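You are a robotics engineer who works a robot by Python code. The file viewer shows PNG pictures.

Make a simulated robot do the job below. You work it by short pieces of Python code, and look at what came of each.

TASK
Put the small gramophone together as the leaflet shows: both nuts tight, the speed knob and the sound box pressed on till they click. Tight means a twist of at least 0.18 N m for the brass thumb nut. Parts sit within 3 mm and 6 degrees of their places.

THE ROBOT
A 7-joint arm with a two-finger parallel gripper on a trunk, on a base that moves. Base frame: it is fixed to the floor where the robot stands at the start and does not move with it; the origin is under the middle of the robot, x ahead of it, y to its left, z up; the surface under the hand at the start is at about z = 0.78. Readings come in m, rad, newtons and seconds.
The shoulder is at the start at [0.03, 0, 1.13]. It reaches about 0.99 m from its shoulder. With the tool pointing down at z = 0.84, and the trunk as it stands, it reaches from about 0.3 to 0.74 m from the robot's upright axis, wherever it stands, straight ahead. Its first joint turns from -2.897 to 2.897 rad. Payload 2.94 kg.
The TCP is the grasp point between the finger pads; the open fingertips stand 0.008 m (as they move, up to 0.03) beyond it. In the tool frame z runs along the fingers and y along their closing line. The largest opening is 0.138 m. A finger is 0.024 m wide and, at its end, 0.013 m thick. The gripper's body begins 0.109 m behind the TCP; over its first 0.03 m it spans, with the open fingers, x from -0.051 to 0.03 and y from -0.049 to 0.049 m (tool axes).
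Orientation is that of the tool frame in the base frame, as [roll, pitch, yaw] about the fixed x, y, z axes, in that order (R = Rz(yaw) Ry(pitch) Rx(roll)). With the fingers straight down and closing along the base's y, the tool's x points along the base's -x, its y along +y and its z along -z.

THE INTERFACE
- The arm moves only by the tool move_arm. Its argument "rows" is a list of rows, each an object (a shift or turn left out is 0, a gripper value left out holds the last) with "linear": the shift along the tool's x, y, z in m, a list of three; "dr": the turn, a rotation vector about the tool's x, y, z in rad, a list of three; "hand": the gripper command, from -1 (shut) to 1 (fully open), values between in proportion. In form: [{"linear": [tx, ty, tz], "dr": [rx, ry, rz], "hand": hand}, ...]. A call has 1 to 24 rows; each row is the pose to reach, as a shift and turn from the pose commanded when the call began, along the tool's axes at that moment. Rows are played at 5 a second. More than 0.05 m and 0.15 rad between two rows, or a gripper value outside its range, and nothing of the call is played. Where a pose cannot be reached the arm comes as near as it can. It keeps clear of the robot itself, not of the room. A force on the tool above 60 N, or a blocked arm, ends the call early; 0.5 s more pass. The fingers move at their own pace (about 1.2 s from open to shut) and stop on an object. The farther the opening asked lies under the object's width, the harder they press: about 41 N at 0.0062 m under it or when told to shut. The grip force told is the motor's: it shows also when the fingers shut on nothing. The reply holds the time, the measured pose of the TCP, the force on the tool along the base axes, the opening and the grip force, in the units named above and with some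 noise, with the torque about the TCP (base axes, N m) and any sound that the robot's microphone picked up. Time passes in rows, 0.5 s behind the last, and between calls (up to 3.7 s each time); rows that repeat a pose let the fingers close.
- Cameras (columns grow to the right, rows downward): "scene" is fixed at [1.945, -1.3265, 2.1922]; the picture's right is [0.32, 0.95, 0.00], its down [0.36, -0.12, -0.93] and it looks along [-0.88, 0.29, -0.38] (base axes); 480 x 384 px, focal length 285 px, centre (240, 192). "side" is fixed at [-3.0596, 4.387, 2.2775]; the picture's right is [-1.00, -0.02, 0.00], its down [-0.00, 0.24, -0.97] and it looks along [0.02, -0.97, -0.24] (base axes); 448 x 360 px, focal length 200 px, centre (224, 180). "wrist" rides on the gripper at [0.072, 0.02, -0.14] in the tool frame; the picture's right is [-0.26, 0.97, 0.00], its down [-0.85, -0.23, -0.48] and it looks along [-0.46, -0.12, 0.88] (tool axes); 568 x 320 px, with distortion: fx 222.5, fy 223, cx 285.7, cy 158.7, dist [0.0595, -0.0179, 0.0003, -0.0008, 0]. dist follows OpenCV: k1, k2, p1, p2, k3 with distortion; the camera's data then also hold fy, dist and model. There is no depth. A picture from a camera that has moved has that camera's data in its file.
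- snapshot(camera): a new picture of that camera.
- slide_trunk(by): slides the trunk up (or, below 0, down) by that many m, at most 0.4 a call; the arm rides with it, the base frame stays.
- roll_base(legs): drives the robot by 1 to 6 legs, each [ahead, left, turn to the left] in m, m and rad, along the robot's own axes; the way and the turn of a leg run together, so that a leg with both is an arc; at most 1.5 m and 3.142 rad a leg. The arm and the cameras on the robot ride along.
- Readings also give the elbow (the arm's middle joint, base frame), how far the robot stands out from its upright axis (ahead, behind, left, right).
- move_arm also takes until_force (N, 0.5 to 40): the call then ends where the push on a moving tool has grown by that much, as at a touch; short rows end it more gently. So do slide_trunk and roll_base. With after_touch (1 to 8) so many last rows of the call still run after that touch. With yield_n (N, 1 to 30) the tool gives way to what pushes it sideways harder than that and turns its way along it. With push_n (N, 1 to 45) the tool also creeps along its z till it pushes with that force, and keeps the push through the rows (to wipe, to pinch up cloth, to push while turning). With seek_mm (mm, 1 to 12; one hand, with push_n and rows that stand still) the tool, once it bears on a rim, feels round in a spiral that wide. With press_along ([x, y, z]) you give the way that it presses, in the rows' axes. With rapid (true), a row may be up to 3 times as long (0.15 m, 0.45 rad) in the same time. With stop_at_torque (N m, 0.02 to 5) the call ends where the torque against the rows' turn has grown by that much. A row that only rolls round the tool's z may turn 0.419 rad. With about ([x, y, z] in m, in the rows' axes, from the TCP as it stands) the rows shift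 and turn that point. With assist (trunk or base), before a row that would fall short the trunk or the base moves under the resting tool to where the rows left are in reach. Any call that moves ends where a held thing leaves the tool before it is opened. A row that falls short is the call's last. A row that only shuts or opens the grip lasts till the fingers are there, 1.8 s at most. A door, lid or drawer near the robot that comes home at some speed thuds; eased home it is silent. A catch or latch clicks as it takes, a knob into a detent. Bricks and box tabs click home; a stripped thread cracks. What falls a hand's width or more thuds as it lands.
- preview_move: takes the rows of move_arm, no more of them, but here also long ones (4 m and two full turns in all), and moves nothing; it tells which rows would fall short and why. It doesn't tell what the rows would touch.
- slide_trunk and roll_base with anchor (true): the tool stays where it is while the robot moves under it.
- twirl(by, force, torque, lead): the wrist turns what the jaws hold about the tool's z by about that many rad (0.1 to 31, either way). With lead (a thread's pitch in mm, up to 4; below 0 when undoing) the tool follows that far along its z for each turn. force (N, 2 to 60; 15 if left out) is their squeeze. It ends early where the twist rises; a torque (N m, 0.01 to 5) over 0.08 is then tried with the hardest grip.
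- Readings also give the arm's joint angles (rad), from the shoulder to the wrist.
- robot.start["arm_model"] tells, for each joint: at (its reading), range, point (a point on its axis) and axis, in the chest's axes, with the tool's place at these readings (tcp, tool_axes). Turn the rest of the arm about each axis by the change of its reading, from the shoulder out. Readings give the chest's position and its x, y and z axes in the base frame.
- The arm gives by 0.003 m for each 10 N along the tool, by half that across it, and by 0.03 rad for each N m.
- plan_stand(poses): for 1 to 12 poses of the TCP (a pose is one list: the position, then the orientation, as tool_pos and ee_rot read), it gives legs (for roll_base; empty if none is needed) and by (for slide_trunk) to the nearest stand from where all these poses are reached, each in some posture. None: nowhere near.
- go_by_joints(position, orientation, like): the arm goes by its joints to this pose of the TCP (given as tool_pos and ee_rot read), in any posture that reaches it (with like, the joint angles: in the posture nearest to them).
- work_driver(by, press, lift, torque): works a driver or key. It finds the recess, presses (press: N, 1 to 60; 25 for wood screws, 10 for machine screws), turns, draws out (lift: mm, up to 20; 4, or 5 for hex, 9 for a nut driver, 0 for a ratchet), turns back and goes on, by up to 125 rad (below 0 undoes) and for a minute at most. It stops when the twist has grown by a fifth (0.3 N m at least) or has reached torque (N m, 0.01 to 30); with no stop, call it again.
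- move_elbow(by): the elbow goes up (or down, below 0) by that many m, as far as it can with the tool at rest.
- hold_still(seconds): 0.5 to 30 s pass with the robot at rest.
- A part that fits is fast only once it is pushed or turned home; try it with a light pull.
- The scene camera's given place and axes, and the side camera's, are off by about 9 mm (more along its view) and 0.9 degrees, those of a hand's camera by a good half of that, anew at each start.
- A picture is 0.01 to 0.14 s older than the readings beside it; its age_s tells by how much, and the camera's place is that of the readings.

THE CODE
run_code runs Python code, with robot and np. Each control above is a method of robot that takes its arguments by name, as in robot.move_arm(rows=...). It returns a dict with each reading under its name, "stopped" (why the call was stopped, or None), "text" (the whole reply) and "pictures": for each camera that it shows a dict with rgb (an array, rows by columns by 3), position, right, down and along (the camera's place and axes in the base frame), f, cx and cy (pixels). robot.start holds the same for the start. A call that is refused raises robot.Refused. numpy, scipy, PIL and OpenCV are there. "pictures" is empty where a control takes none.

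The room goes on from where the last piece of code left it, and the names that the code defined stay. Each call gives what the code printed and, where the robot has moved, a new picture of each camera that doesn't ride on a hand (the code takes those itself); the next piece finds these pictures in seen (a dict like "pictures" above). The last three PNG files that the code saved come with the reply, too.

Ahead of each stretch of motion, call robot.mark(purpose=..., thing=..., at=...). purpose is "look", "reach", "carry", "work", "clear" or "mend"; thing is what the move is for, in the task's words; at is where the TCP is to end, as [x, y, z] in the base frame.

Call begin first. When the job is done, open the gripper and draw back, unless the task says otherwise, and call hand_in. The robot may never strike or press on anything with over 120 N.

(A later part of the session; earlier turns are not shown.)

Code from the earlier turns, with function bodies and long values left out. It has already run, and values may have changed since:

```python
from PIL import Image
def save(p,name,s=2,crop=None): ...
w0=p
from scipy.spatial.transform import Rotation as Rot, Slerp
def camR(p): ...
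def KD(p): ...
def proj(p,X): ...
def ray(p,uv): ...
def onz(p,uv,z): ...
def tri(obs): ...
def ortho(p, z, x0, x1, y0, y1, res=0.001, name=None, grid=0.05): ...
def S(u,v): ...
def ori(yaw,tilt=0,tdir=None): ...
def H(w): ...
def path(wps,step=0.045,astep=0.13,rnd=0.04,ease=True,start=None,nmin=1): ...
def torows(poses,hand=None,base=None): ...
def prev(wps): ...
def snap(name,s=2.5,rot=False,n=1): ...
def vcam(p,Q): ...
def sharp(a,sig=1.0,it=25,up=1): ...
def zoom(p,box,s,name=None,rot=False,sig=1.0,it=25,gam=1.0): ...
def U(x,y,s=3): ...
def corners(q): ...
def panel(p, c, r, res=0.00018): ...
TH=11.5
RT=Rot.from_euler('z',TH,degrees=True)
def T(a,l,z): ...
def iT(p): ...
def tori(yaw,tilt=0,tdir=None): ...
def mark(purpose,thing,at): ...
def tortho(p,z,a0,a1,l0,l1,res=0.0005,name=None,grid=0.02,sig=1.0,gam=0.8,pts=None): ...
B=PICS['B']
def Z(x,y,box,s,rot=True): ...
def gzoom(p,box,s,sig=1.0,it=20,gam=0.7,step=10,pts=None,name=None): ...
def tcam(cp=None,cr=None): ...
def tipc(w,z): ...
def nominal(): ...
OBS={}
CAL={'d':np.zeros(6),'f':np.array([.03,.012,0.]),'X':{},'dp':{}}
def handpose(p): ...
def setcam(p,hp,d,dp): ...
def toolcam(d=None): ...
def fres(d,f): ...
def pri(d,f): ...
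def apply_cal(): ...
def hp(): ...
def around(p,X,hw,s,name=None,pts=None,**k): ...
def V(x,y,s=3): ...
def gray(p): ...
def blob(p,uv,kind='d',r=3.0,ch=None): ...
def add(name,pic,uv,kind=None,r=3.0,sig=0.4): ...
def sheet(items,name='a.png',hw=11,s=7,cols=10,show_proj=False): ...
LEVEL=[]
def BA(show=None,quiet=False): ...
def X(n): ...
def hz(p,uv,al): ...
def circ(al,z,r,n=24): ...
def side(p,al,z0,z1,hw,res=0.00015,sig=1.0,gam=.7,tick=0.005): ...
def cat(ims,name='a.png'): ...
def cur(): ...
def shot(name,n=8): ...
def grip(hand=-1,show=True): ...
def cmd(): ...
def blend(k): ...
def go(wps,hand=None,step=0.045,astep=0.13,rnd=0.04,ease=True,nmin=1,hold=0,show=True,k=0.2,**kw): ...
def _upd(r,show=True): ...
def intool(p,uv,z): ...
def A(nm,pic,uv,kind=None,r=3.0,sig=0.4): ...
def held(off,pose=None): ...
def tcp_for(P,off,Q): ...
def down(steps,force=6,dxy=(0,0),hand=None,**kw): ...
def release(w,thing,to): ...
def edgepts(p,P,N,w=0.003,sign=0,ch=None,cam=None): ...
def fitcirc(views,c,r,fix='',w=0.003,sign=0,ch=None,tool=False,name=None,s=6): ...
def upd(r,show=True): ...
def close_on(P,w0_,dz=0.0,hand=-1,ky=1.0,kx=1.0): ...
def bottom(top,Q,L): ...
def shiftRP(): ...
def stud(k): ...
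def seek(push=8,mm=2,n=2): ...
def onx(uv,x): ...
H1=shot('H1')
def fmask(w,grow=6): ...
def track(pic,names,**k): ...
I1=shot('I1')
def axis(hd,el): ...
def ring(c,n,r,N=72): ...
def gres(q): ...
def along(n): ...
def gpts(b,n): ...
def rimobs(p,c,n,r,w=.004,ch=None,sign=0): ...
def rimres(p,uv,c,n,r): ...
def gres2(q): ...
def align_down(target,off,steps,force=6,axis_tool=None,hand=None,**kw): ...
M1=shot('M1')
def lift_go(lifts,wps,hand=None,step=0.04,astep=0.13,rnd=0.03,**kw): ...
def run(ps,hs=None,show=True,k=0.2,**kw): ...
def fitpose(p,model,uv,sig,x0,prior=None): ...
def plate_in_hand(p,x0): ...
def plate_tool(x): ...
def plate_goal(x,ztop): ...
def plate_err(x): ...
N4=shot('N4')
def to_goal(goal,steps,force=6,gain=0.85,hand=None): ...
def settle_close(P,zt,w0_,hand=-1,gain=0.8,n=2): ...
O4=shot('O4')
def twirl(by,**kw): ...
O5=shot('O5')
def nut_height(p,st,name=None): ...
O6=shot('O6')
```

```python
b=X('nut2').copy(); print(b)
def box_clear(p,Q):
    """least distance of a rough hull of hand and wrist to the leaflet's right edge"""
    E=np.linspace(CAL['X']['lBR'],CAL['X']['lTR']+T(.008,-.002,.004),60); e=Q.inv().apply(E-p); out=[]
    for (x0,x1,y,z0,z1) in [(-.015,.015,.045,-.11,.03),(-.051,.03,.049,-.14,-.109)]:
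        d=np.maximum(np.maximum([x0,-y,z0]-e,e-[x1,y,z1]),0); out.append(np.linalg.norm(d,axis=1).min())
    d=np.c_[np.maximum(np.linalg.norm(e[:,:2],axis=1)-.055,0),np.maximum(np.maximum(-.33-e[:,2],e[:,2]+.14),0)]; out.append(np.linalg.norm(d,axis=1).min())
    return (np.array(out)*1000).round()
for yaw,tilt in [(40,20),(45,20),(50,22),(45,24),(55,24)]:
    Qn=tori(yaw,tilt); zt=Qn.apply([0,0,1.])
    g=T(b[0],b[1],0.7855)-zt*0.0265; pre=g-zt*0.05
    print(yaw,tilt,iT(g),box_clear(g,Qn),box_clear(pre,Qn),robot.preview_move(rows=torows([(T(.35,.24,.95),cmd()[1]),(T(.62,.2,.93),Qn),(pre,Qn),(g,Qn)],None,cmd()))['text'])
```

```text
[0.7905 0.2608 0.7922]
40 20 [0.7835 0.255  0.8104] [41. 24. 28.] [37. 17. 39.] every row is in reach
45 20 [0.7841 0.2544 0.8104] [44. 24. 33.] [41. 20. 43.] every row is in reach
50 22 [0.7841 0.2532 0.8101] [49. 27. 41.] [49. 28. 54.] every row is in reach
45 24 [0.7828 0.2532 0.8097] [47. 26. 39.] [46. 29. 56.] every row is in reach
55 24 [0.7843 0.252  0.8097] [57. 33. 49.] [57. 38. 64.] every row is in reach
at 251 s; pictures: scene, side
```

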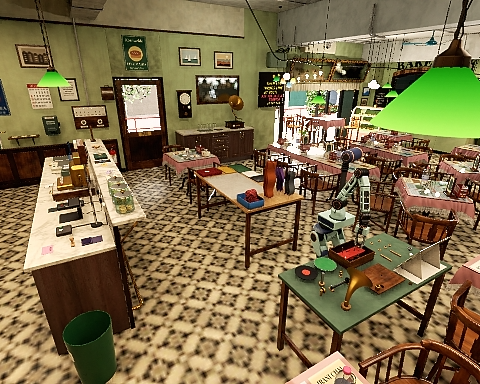

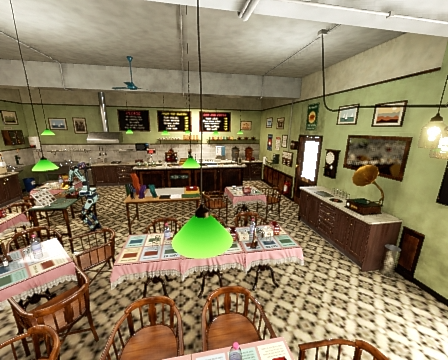

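```python
Qn=tori(52,21); offn=np.array([0.005,0,0.0267]); zt=Qn.apply([0,0,1.])
g=tcp_for([b[0],b[1],0.7855],offn,Qn); pre=g-zt*0.04
h=iT(cmd()[0])
wps=[(T(h[0],h[1],0.945),tori(-75)),(T(.66,.2,.93),Qn),(pre-zt*0.025,Qn),(pre,Qn)]
ps=path(wps,start=cmd(),rnd=0.03); print(len(ps),np.min([box_clear(*p) for p in ps],0))
mark('reach','far thumb nut',g)
go(wps,hand=H(0.042),rnd=0.03,astep=0.145)
P1=shot('P1')
gzoom(P1,(0,0,568,320),2.5,step=20,name='b.png',pts=proj(P1,np.array([CAL['X'][n] for n in('nut2','bh_spin','lBR')])));
```

```text
24 [41. 23. 45.]
t256.1 F [0.0, 0.3, 0.0] T [0.0, -0.02, 0.02] w 0.042 g 0.1 | stop: None 
    at [778.9 248.4 849.8] meas-cmd mm [0.2 2.8 0.2] mrad [ 2.  5. -1.] F(table) [0.1 0.3 0. ]
P1 hand [778.1 248.2 849.2] yaw 52.0 z [0.2145 0.2849]
at 256 s; pictures: scene, side, b.png
```

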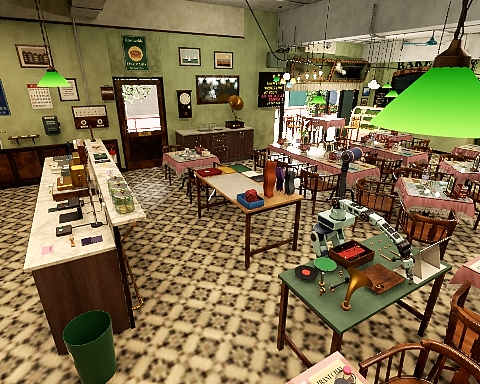

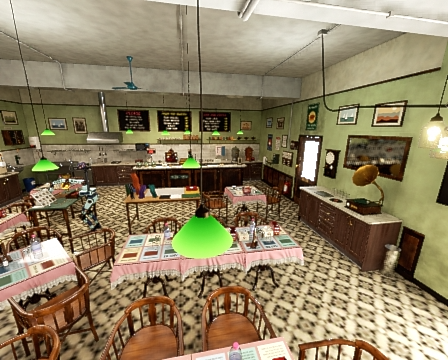

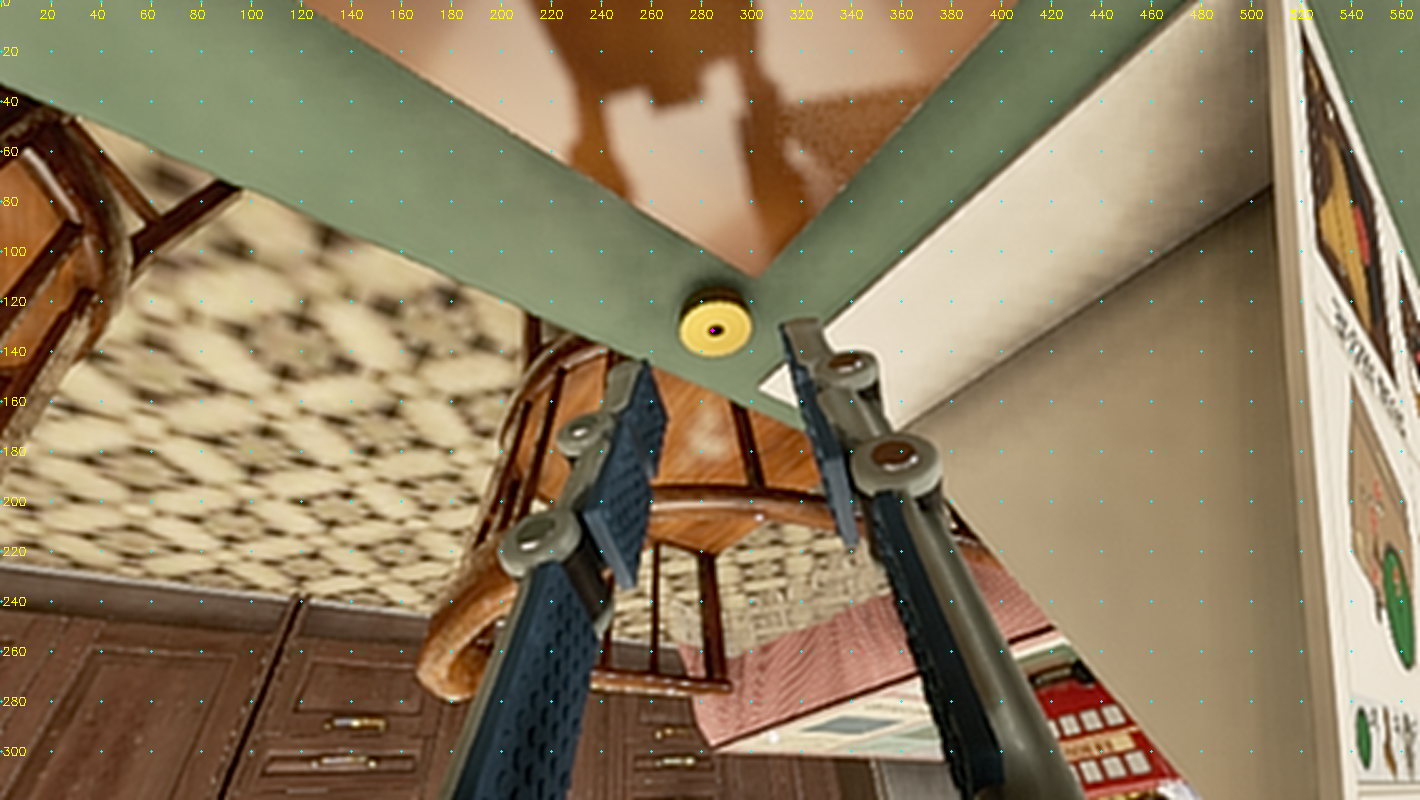

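```python
add('nut2','P1',(286,131.5),'d',3); add('bFL','P1',V(760,278,2.5),sig=.6)
BA(['nut2'],quiet=True); b=X('nut2').copy()
a,Q=cmd(); ah,Qh=cur(); g=tcp_for([b[0],b[1],b[2]-0.0067],offn,Qh); d=g-ah; print(iT(d)*1000)
e=ah-a  # part of the present tracking error fades on the way
d=d+0.3*e
ps=[(a+d*t,Q) for t in(.25,.55,.8,.93,1)]
r=run(ps,H(0.042),until_force=3)
P2=shot('P2'); c=blob(P2,proj(P2,CAL['X']['nut2']),'d',4); w=iT(onz(P2,c,b[2])); print(c,w*1000,'in tool',P2['hand'][1].inv().apply(T(w[0],w[1],b[2]-.0067)-P2['hand'][0])*1000)
gzoom(P2,(240,110,340,200),7,name='b.png');
```

```text
nut2      [790.2 261.6 792.3] sd [0.8 0.8 0.5] w0:0.4 D3:0.7 H3:1.1 P1:0.1
[  9.0934   9.7965 -36.7276]
t258.1 F [0.4, 0.7, 0.7] T [-0.01, -0.02, -0.01] w 0.042 g 0.1 | stop: None 
    at [786.7 255.3 813.6] meas-cmd mm [-0.9 -1.2  0.9] mrad [0. 4. 1.] F(table) [0.5 0.6 0.7]
P2 hand [786.3 255.6 812.9] yaw 52.0 z [0.217  0.2838]
[287.9288 153.2894] [791.2586 261.5837 792.2892] in tool [ 2.4873 -0.3576 28.2382]
at 258 s; pictures: scene, side, b.png
```

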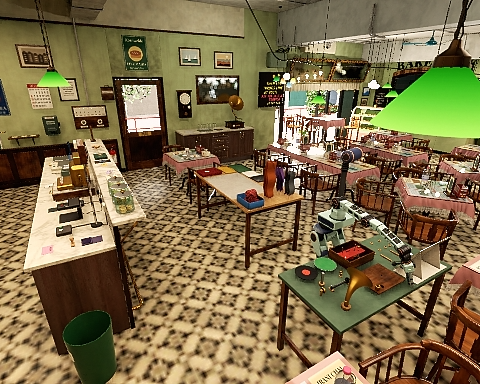

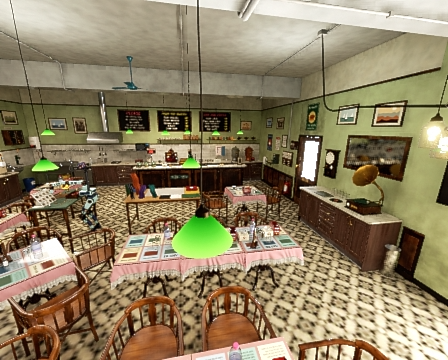

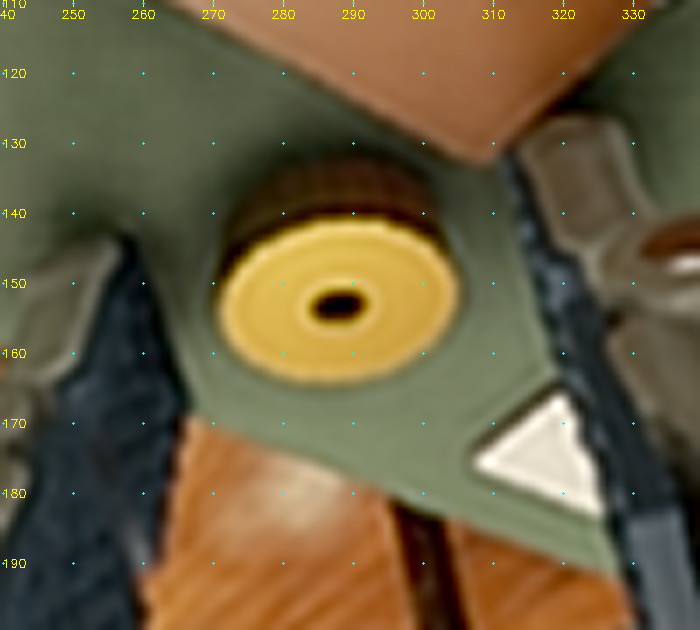

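```python
add('nut2','P2',c); add('bFL','P2',(309,133.8),sig=.6); BA(['nut2','bFL'],quiet=True); b=X('nut2').copy()
a,Q=cmd(); s=T(0.616*.0015,0.788*.0015,-0.0006)
run([(a+s,Q)]*5,[H(0.038),H(0.032),H(0.0195),H(0.0195),H(0.0195)],k=0.3)
P3=shot('P3'); add('bFL','P3',proj(P3,CAL['X']['bFL']),sig=2)
c=blob(P3,c,'d',4); ah,Qh=P3['hand']; w=onz(P3,c,b[2]); top=Qh.inv().apply(w-ah); ax=Qh.inv().apply([0,0,-1.]); off=top+0.014*ax; print(c,top*1000,ax,off*1000)
fitcirc([(P3,-60,60),(P3,120,240)],iT(w),0.0133,fix='z',w=.002,ch=(.3,1,-.5),sign=-1); print(iT(w))
OBS['nut2_old']=OBS.pop('nut2'); CAL['X']['nut2_old']=CAL['X'].pop('nut2'); LEVEL.remove(('nut1_old','nut2')); LEVEL.append(('nut1_old','nut2_old')); del OBS['bFL']['P3']
Qs=Rot.from_euler('z',15,degrees=True)*Qh
q=tcp_for(X('sR')+[0,0,.007],off,Qs); a,Q=cmd(); zt=Q.apply([0,0,1.])
mark('carry','far thumb nut',q-[0,0,0.018])
wps=[(a-zt*0.07,Q),(T(.64,.17,.935),Q),(q+[0,0,0.035],Qs),(q+[0,0,0.01],Qs),(q,Qs)]
print(np.min([box_clear(*p) for p in path(wps,start=cmd(),rnd=0.03)],0))
lift_go([4],wps)
P4=shot('P4')
gzoom(P4,(0,0,568,320),2.5,step=20,name='b.png',pts=proj(P4,np.array([CAL['X'][n] for n in('sR','cFR','cFL','p_brs','p_cop','stip','btip','kpin','bh_brk')])));
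print(held(off)*1000,X('sR')*1000,blob(P4,c,'d',4))
```

```text
nut2      [790.6 261.6 792.3] sd [0.6 0.7 0.5] w0:0.3 D3:0.8 H3:1.1 P1:0.1 P2:0.1
bFL       [755.6 249.2 809.1] sd [2.2 4.3 5.4] P1:0.5 P2:0.4
t259.6 F [-0.3, -0.1, -0.1] T [0.0, -0.01, -0.01] w 0.0244 g 23.5 | stop: None 
    at [788.  256.8 812.2] meas-cmd mm [-0.3 -0.6 -0.1] mrad [0. 3. 1.] F(table) [-0.1  0.1 -0. ]
P3 hand [788.3 257.  811.8] yaw 52.0 z [0.2167 0.2842]
[287.6161 152.6462] [ 1.5943 -0.1802 20.227 ] [ 0.3574 -0.0043  0.9339] [ 6.598  -0.24   33.3021]
circle [791.67 261.17 792.31  13.19] mad 0.41 96
[0.7919 0.2615 0.7923]
[47. 24. 41.]
t263.4 F [-0.4, -0.1, -1.2] T [0.0, 0.01, 0.03] w 0.0244 g 23.7 | stop: None 
    at [382.1  26.3 898.7] meas-cmd mm [ 1.8  0.4 -0. ] mrad [ 1. -1. -2.] F(table) [-0.4 -0.  -1.2]
P4 hand [381.7  26.2 898.4] yaw 67.0 z [0.136  0.3317]
[384.0273  31.5022 864.9543] [382.655   31.1734 858.2737] [287.6387 152.6619]
at 263 s; pictures: scene, side, b.png
```

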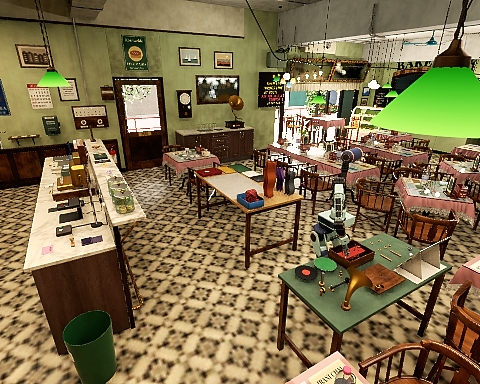

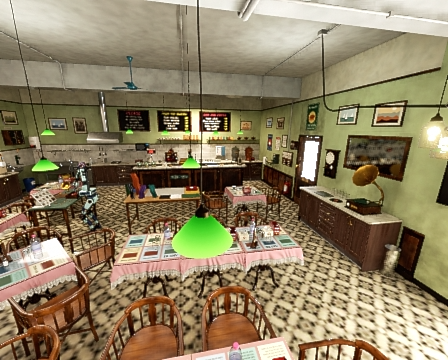

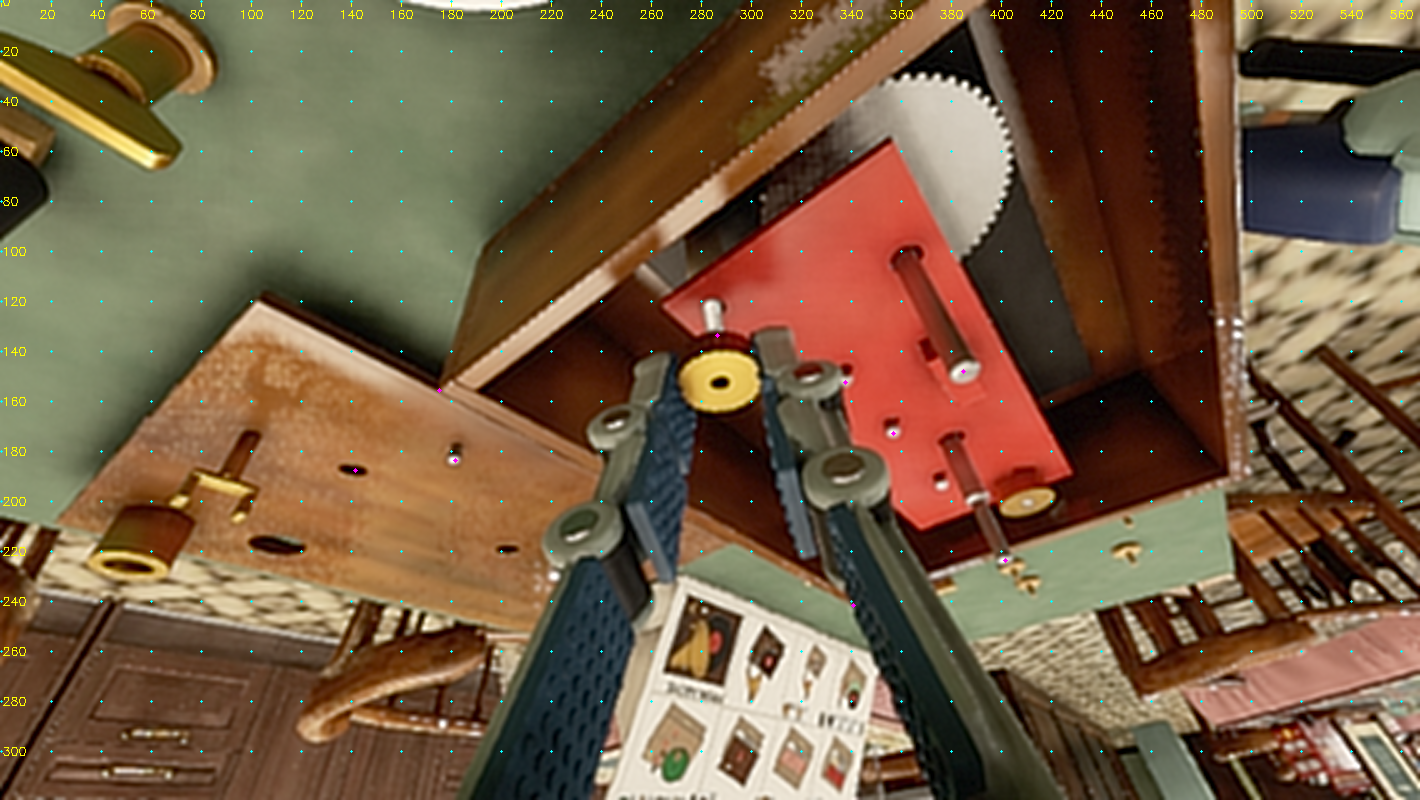

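```python
add('cFR','P4',(175.5,155.5),sig=.8)
track('P4',['p_cop','p_gov','btip','stip','kpin','bh_brk','bh_spin'],show=['sR'])
s_=X('sR'); print(held(off)*1000, iT(onz(P4,(285,121.5),.8435))*1000)
r=align_down(s_,off,[1,1.5,1.5,1.3,1.2,1.2,1.2,1.3,1.5,1.5,1.5,1.3,1.2,1.2,1.2,1.2],force=4)
P5=shot('P5'); around(P5,s_,(40,35),8,'b.png',pts=[s_,[s_[0],s_[1],.8435],held(off)]); print(held(off)*1000)
```

```text
sR        [382.7  31.2 858.3] sd [0.5 0.7 0.8] C1:0.5 F4:0.1 N6:0.2
P4 hand [381.5  26.3 898.3] z [0.1358 0.3314] res {'p_gov': 0.2, 'btip': 0.1, 'stip': 0.3, 'kpin': 0.1, 'bh_brk': 0.1}
[383.7833  31.5983 864.8613] [381.8431  31.2032 843.5   ]
error [-1.1 -0.4 -6.6] righting mrad [0. 0. 0.]
t265.6 F [0.6, 0.2, 0.0] T [-0.03, -0.01, 0.04] w 0.0244 g 24.3 | stop: stopped in row 9: the force on the tool changed by as much as was asked; the commanded pose now lies on the row's line, as far along as the tool got 
    at [379.2  25.6 891.1] meas-cmd mm [-0.4  0.   0. ] mrad [-2. -2. -4.] F(table) [0.6 0.1 0. ]
    went down 7.2 of 20.8; held point [381.7  30.8 857.6]
P5 hand [378.7  25.2 890.7] yaw 66.8 z [0.1383 0.3291]
[381.1136  30.3724 857.2453]
at 266 s; pictures: scene, side, a.png, b.png
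```

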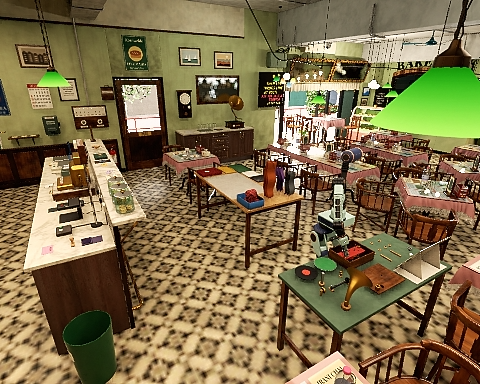

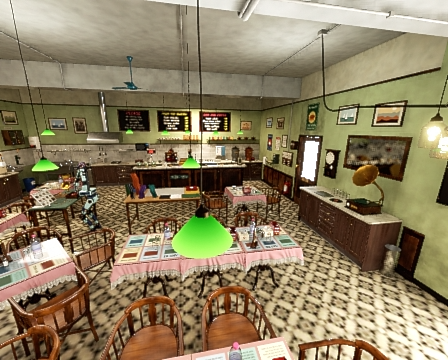

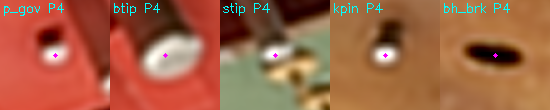

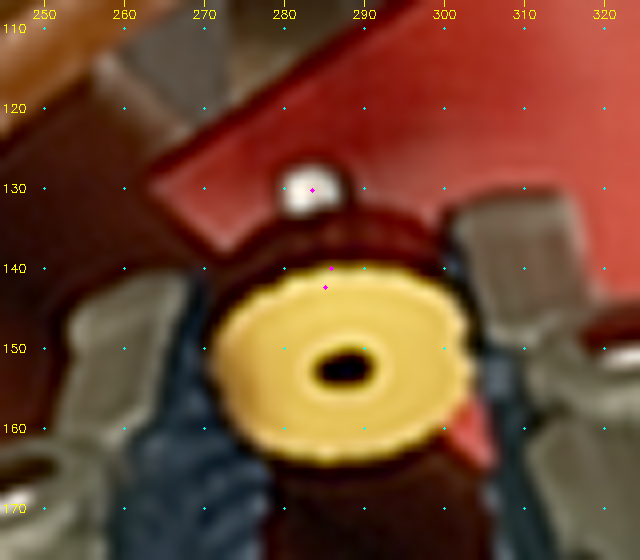

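```python
track('P5',['p_cop','p_gov','btip','kpin','bh_brk','bh_spin'],name=None)
print(held(off)*1000)
r=align_down(s_-[0.0002,0,0],off,[-0.5,0.3,1,1.2,1.3,1.5,1.5,1.5,1.3,1.2,1.2,1.2,1.2],force=4)
P6=shot('P6'); around(P6,s_,(40,35),8,'b.png',pts=[s_,[s_[0],s_[1],.8435],held(off)]); print(held(off)*1000)
```

```text
P5 hand [378.9  25.5 890.7] z [0.138  0.3292] res {'btip': 0.1, 'kpin': 0.2, 'bh_brk': 0.2}
[381.2914  30.6783 857.2615]
error [1.2 0.5 1. ] righting mrad [0. 0. 0.]
t268.7 F [1.4, -0.5, 0.2] T [0.0, -0.04, -0.01] w 0.0244 g 24.1 | stop: stopped in row 13: the force on the tool changed by as much as was asked; the commanded pose now lies on the row's line, as far along as the tool got 
    at [381.3  26.9 880.2] meas-cmd mm [0.6 0.8 0. ] mrad [-1. -2. -0.] F(table) [ 1.3 -0.8  0.2]
    went down 10.5 of 13.9; held point [383.7  32.1 846.7]
P6 hand [380.9  26.6 880.1] yaw 66.9 z [0.1377 0.3298]
[383.2522  31.8615 846.603 ]
at 269 s; pictures: scene, side, b.png
```

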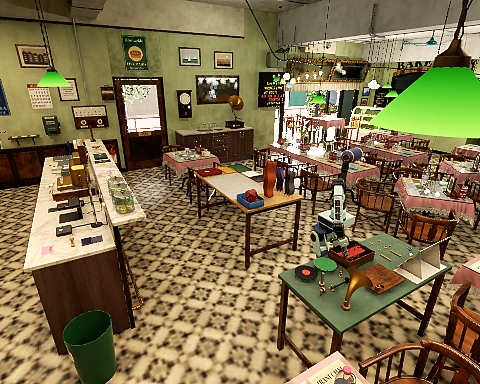

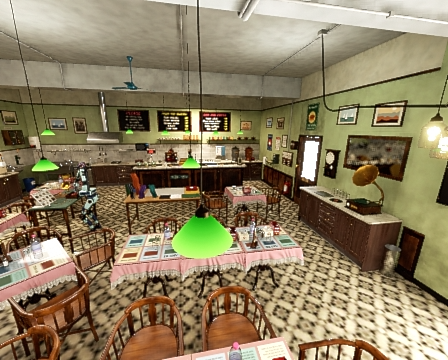

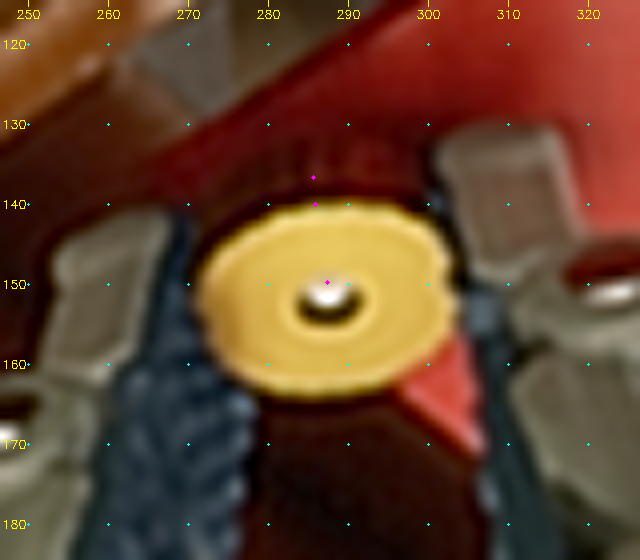

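```python
mark('work','far thumb nut',T(s_[0],s_[1],0.881))
a,Q=cmd(); Qt=tori(45); tgt=T(s_[0],s_[1],0.881)
ps=[(a,Q)]+path([(tgt,Qt)],astep=0.1,start=(a,Q))
run(ps,H(0.036))
P7=shot('P7'); track('P7',['p_cop','p_gov','p_brs','btip','stip','kpin','bh_brk','bh_spin'],name=None)
nut_height(P7,'sR'); print(P7['hand'][1].inv().apply(CAL['X']['sR']-P7['hand'][0])*1000)
gzoom(P7,(160,40,440,260),4,step=20,name='b.png',pts=proj(P7,np.array([CAL['X'][n] for n in('sR','cFR','p_brs','p_cop','stip','btip')])));
```

```text
t270.9 F [-0.4, 0.2, 0.8] T [-0.02, -0.02, -0.01] w 0.0362 g 0.1 | stop: None 
    at [380.4  29.3 881.4] meas-cmd mm [-2.3 -1.9  0.4] mrad [-1.  0.  1.] F(table) [-0.4  0.3  0.8]
P7 hand [380.5  29.7 880.9] yaw 45.1 z [ 0.001  -0.0014]
P7 hand [380.7  29.3 881.3] z [ 0.0011 -0.0005] res {'p_cop': 0.4, 'p_gov': 0.4, 'btip': 0.2, 'stip': 0.1}
circle [383.08  30.95 859.4   13.53] mad 0.18 144
tip [288.68 155.78] [383.1  31.  858.2] nut top above the tip 1.20
[-2.6464 -0.0616 23.1026]
at 271 s; pictures: scene, side, b.png
```

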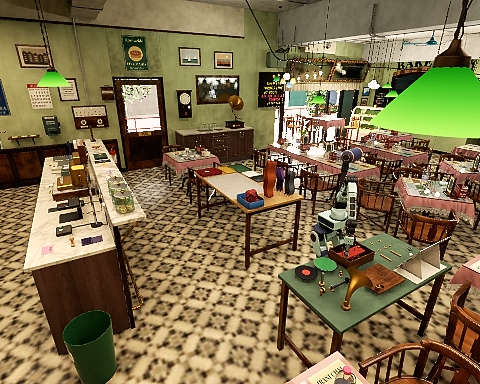

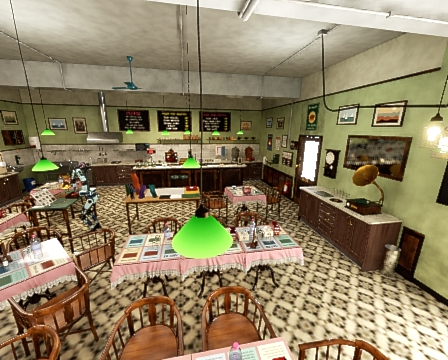

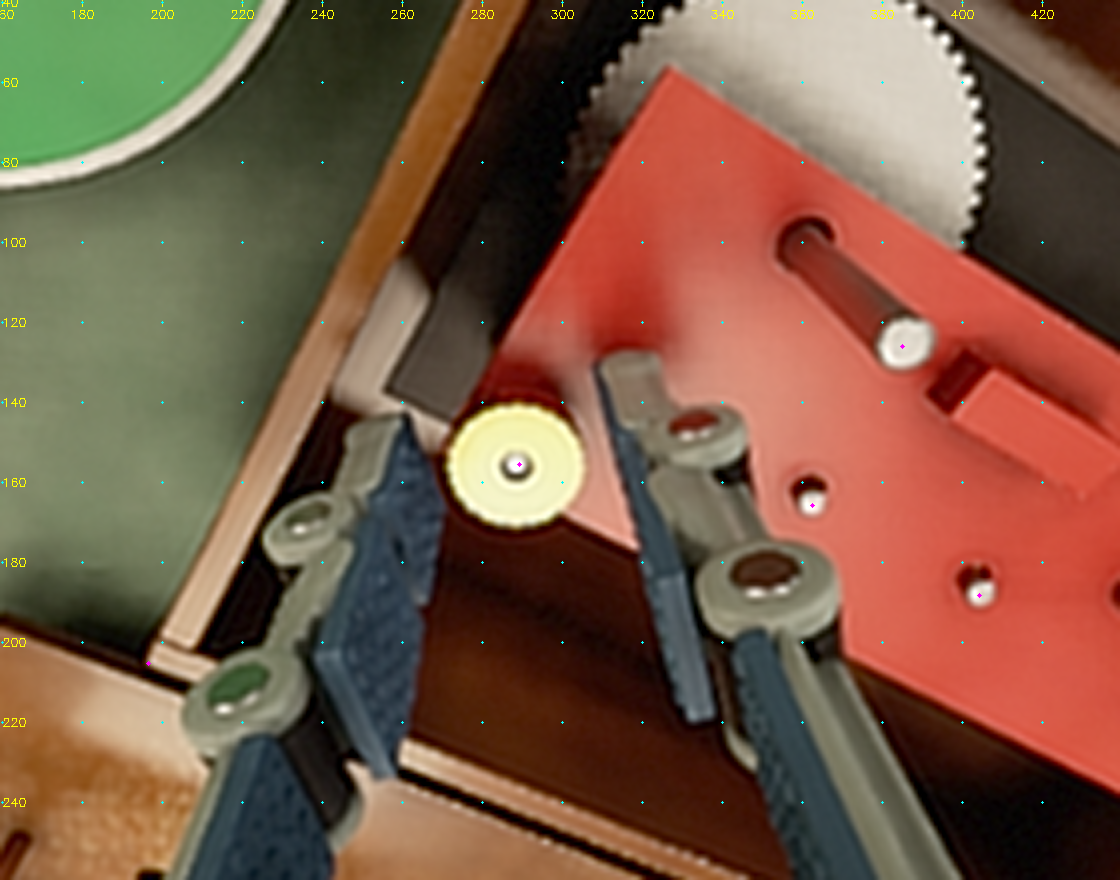

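```python
a,Q=cmd(); e=T(0.3829,0.0311,0)-cur()[0]; e[2]=0
run([(a+0.75*e,Q)]*2,H(0.034))
P8=shot('P8'); tipuv=blob(P8,proj(P8,CAL['X']['sR']),'b',2.5,ch=sharp(P8['f32'],.9,10)[...,2]); d=intool(P8,tipuv,P8['hand'][0][2]-0.8583); print(d*1000)
if np.linalg.norm(d[:2])<0.0012:
    r=twirl(24,force=15,torque=0.24,lead=1.0)
    P9=shot('P9'); nut_height(P9,'sR')
    gzoom(P9,(100,20,480,300),3.3,step=20,name='b.png',pts=proj(P9,np.array([CAL['X'][n] for n in('sR','cFR','cNR','p_brs','p_cop','stip','btip')])));
```

```text
t271.6 F [1.4, 0.0, 0.7] T [-0.01, -0.01, -0.01] w 0.0344 g 0.0 | stop: None 
    at [381.8  31.1 881.3] meas-cmd mm [-2.1 -1.   0.2] mrad [-1.  0.  1.] F(table) [ 1.4 -0.3  0.7]
P8 hand [381.   31.3 881.4] yaw 45.1 z [ 0.0007 -0.0008]
[-0.5793 -0.9829 23.0834]
t336.6 F [-0.2, 0.3, -0.3] T [0.0, -0.02, 0.01] w 0.0392 g 0.1 | stop: the twist at the wrist rose to the torque asked for fingers rolled: 19.513 / strokes: 8
    at [381.8  31.8 878.2] moved [ 0.8  0.5 -3.2] yaw -136.4 [0.0054 0.0074] [0.161, 0.632, -0.606, 1.997, 0.574, 0.689, 1.251]
P9 hand [382.5  30.6 878. ] yaw -136.4 z [0.0053 0.008 ]
circle [382.23  30.33 857.01  13.48] mad 0.21 144
tip [288.57 155.22] [382.2  30.3 858.2] nut top above the tip -1.19
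at 337 s; pictures: scene, side, b.png
```

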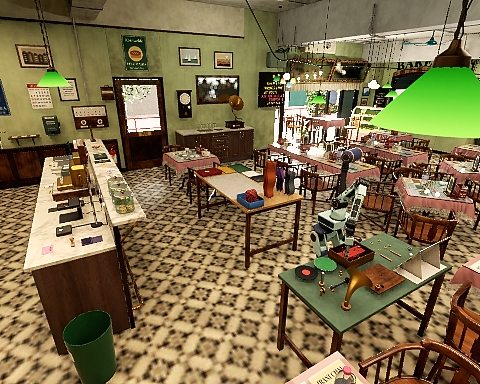

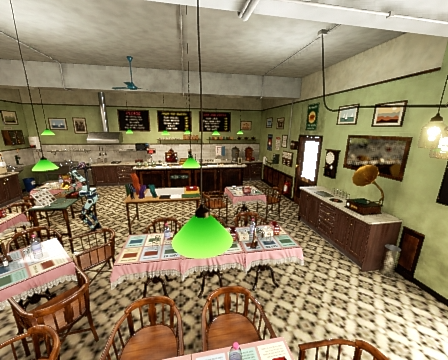

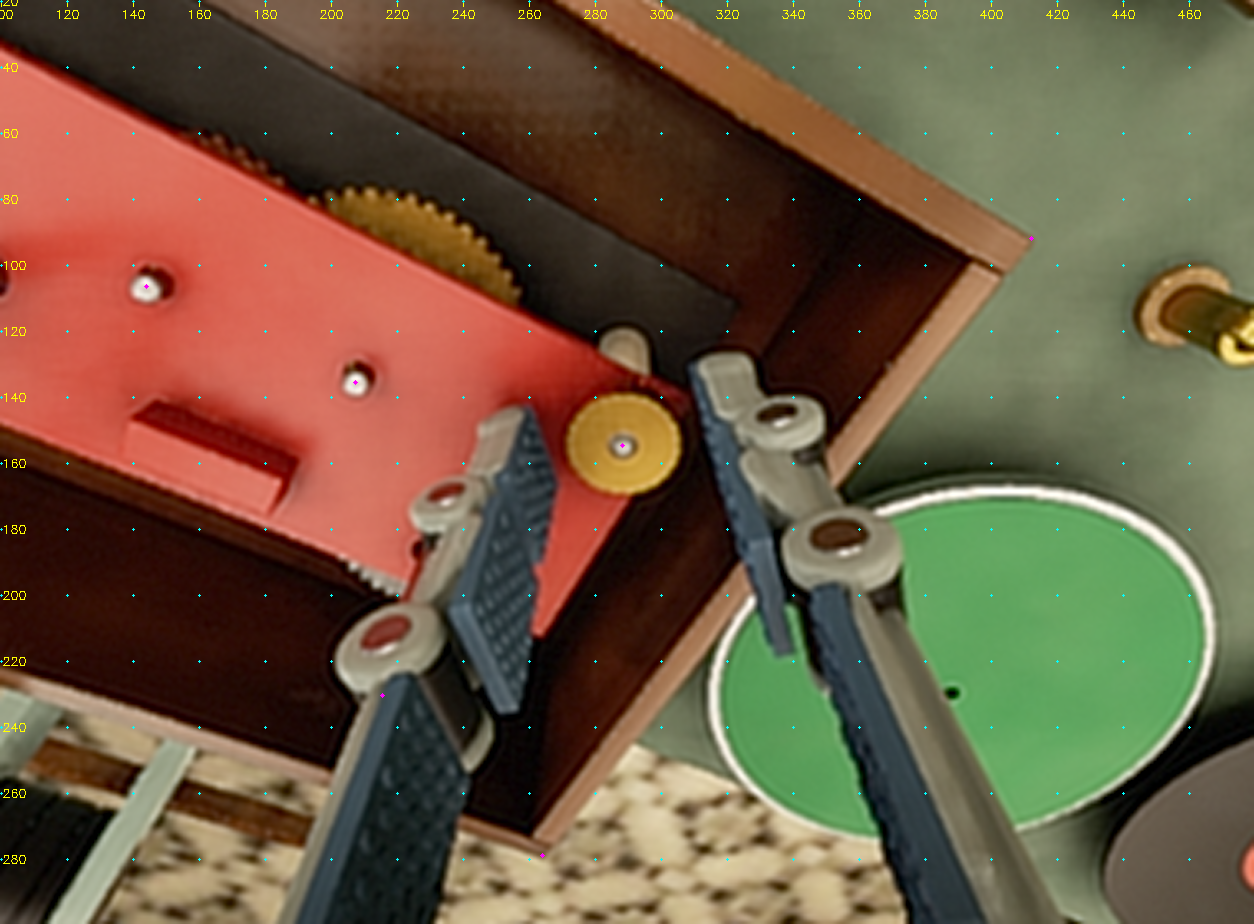

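```python
add('cFR','P9',(412,92),sig=.6); add('cNR','P9',(264,278.5),sig=.7); add('sR','P9',(288.57,155.22),sig=.4)
track('P9',['p_cop','p_brs','tt'],name=None,show=['cFL','cFR','cNL','cNR','tt','bh_spin','bh_brk','bh_cup','kpin'])
zb=X('bh_spin')[2]
ims=[tortho(p,zb,0.51,0.79,-0.11,0.27,0.00047,grid=0.04) for p in(w0,B,N4,P4)]
Image.fromarray(np.vstack([np.hstack(ims[:2]),np.hstack(ims[2:])])).save('a.png')
```

```text
cFL       [461.9 283.3 863.8] sd [0.5 0.4 0.6] C1:1.5 E3:0.2 O3:0.1
cFR       [462.5 -15.6 863.9] sd [0.4 0.5 0.6] C1:0.3 w0:0.8 E3:0.3 N4:0.6 P4:0.4 P9:0.2
cNL       [242.9 283.3 863.8] sd [0.5 0.5 0.6] B:1.1 E3:0.3 O3:0.1
cNR       [244.3 -14.9 863.8] sd [0.6 0.7 0.6] C1:1.0 E3:0.9 P9:0.3
tt        [ 328.  -136.1  810.2] sd [0.4 0.9 0.9] C1:0.2 w0:0.2 D3:0.1 E3:0.0 H3:0.1 K1:0.1 K2:0.1 M3:0.2 N4:0.1
bh_spin   [637.3 134.  806.9] sd [0.6 0.5 0.5] C1:0.1 B:0.1 w0:0.2 J1:0.0 J2:0.1
bh_brk    [612.7  18.  806.9] sd [0.5 0.3 0.5] F3:0.2 B:0.3 D3:0.1 E3:0.2 w0:0.1 N4:0.7 P4:0.0 P5:0.2
bh_cup    [717.8  27.7 807. ] sd [1.  0.6 0.5] C1:0.5 B:0.3 w0:0.4
kpin      [557.6  41.9 816.3] sd [0.5 0.3 0.5] F3:0.1 B:0.3 D3:0.1 E3:0.2 I3:0.1 N4:0.4 N5:0.1 N6:0.1 O3:0.1 P4:0.2 P5:0.2
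P9 hand [382.9  30.8 877.8] z [0.0053 0.0077] res {'p_cop': 0.2, 'p_brs': 0.1}
at 337 s; pictures: a.png
```

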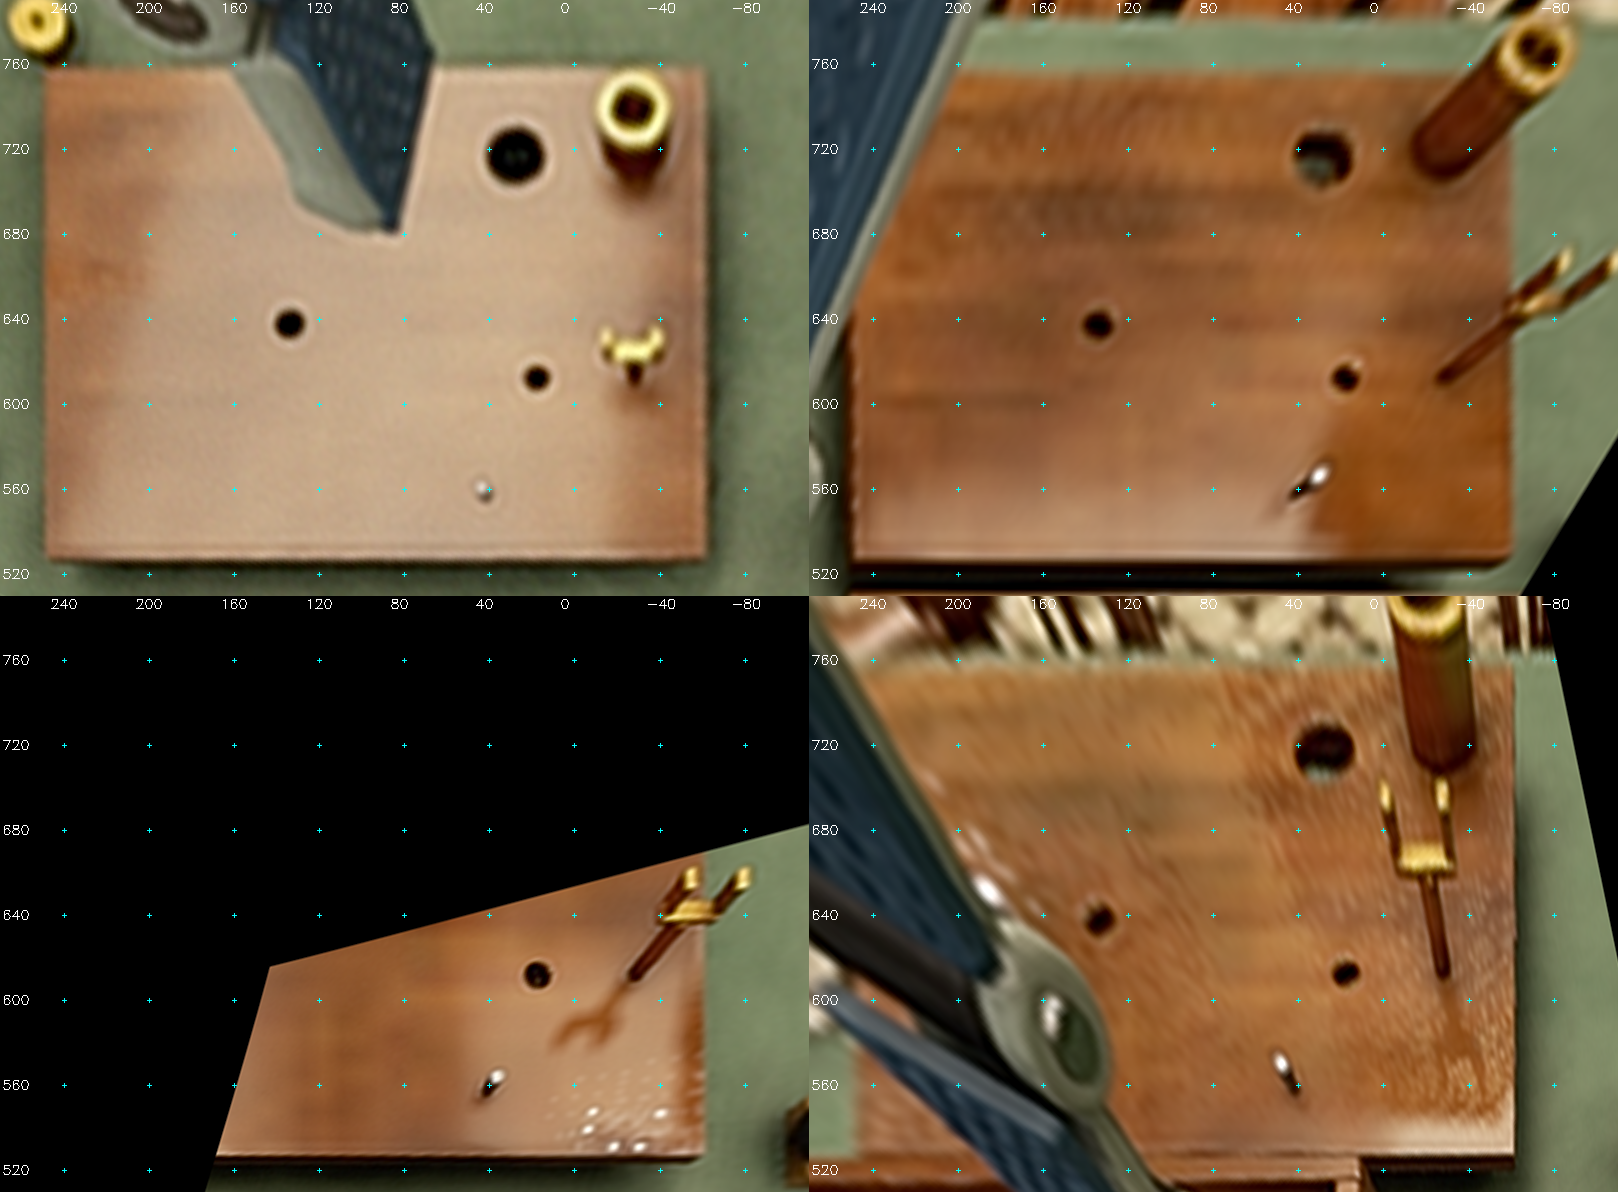

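```python
new=[]
A('sock','w0',V(875,401,2.5),'d',5.5,.5);A('sock','B',U(1506,92),sig=.8);A('sock','P4',V(127,564,2.5),sig=.8)
sheet(new,'b.png',cols=15,s=6,hw=16)
add('knob','H1',V(1092,748,2.5),sig=.7); add('knob','M1',(354.8,285.5),sig=.8); add('cup','H1',V(1271,670,2.5),sig=.7); add('cup','M1',(407,257),sig=.7)
BA(['sock','knob','cup'])
cat([side(B,X('sock'),.79,.86,.025,.00015),side(P4,X('sock'),.79,.86,.025,.00015),side(M1,X('cup'),.765,.825,.025,.00013),side(H1,X('knob'),.765,.825,.018,.00013),side(I1,X('knob'),.765,.825,.018,.00013)])
def P6_(p,Q): return [float(x) for x in np.r_[p,Q.as_euler('xyz')]]
poses=[P6_(T(.719,-.028,.84),tori(32)),P6_(T(.70,-.028,.96),tori(32)),P6_(T(.429,.012,.91),tori(32)),P6_(T(.576,.627,.812),tori(0)),P6_(T(.518,.702,.82),tori(0)),P6_(T(.268,.082,.90),tori(0)),P6_(T(.428,.068,.90),tori(0))]
print(robot.plan_stand(poses=poses)['text']); print(robot.plan_stand(poses=poses[:3])['text'])
```

```text
cal [  6.36   1.69   7.27   7.18 -11.7    4.45  28.48  11.81   0.81] sd [0.2 0.2 0.4 0.6 0.8 0.7 0.7 0.2 0.2] rms 0.38
sock      [720.5 -28.9 834.2] sd [1.5 0.8 1.1] w0:0.4 B:0.8 P4:0.2
knob      [574.8 627.4 794.2] sd [1.7 0.7 1.2] B:0.8 G1:0.5 D1:0.3 H1:0.6 M1:0.5
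cup       [518.5 702.5 799.1] sd [1.  0.8 1. ] B:0.1 G1:0.1 H1:0.3 M1:0.2
legs: [[0.3, -0.075, 0.0], [0.0, 0.0, 0.524]]
by: -0.3
legs: [[0.225, -0.225, 0.0]]
by: -0.3
at 337 s; pictures: scene, side, b.png, a.png
```

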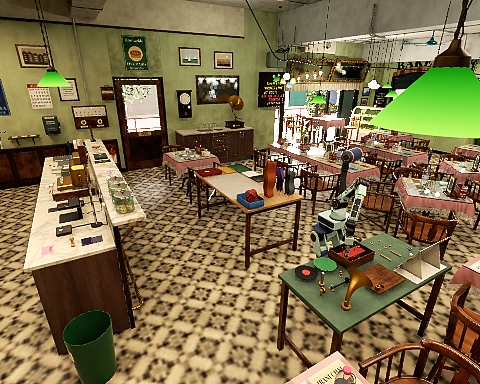

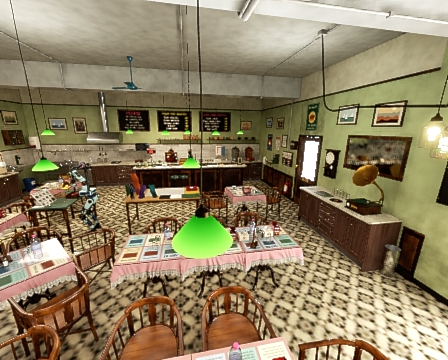

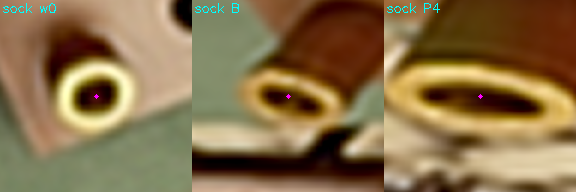

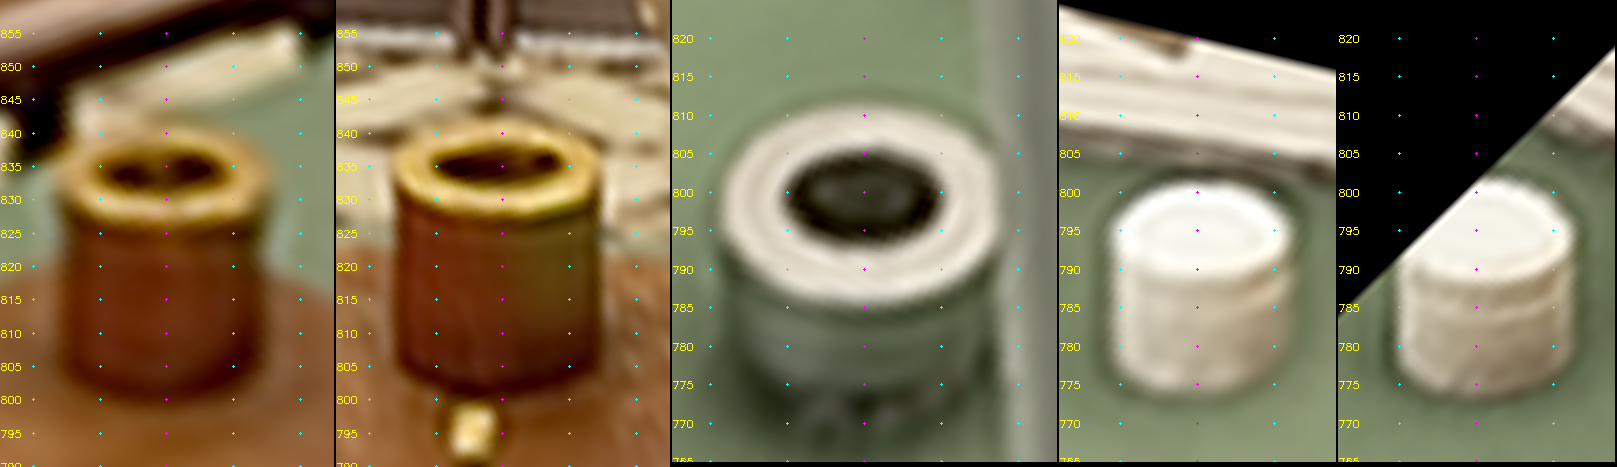

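```python
h=iT(cmd()[0]); Qb=tori(32); sk=X('sock')
mark('reach','board',T(sk[0],sk[1],0.84))
go([(T(h[0],h[1],0.95),cmd()[1]),(T(0.60,0.0,0.96),Qb)],hand=H(0.05),astep=0.145,rnd=0.03)
def roll(legs,anchor=True):
    r=upd(robot.roll_base(legs=legs,anchor=anchor)); blend(1.0)
    b=r['robot x, y, heading']; print('    base',(iT([b[0],b[1],0])*1000).round(),'%.1f'%(np.degrees(b[2])-TH),'hand',(hp()*1000).round(1),r['joint angles']); return r
roll([[0.015,-0.27,0]])
Q1=shot('Q1')
gzoom(Q1,(0,0,568,320),2.5,step=20,name='b.png',pts=proj(Q1,np.array([CAL['X'][n] for n in('sock','bh_spin','bh_cup','bh_brk','kpin')])));
```

```text
t341.7 F [0.5, 0.0, 0.1] T [-0.04, 0.0, 0.01] w 0.0501 g 0.1 | stop: None 
    at [601.1  -0.4 959.1] meas-cmd mm [ 1.1 -0.4 -0.9] mrad [ 5. -0. -4.] F(table) [ 0.5 -0.1  0.1]
t347.9 F [-0.3, 0.6, -0.1] T [0.0, 0.04, 0.0] w 0.0501 g 0.1 | stop: None 
    base [17. 24.  0.] 0.7 hand [604.1  -0.7 958.6] [0.087, 0.648, 0.045, 1.504, -0.028, 0.988, -0.583]
Q1 hand [603.4  -0.2 958.8] yaw 32.1 z [0.0013 0.0042]
at 348 s; pictures: scene, side, b.png
```

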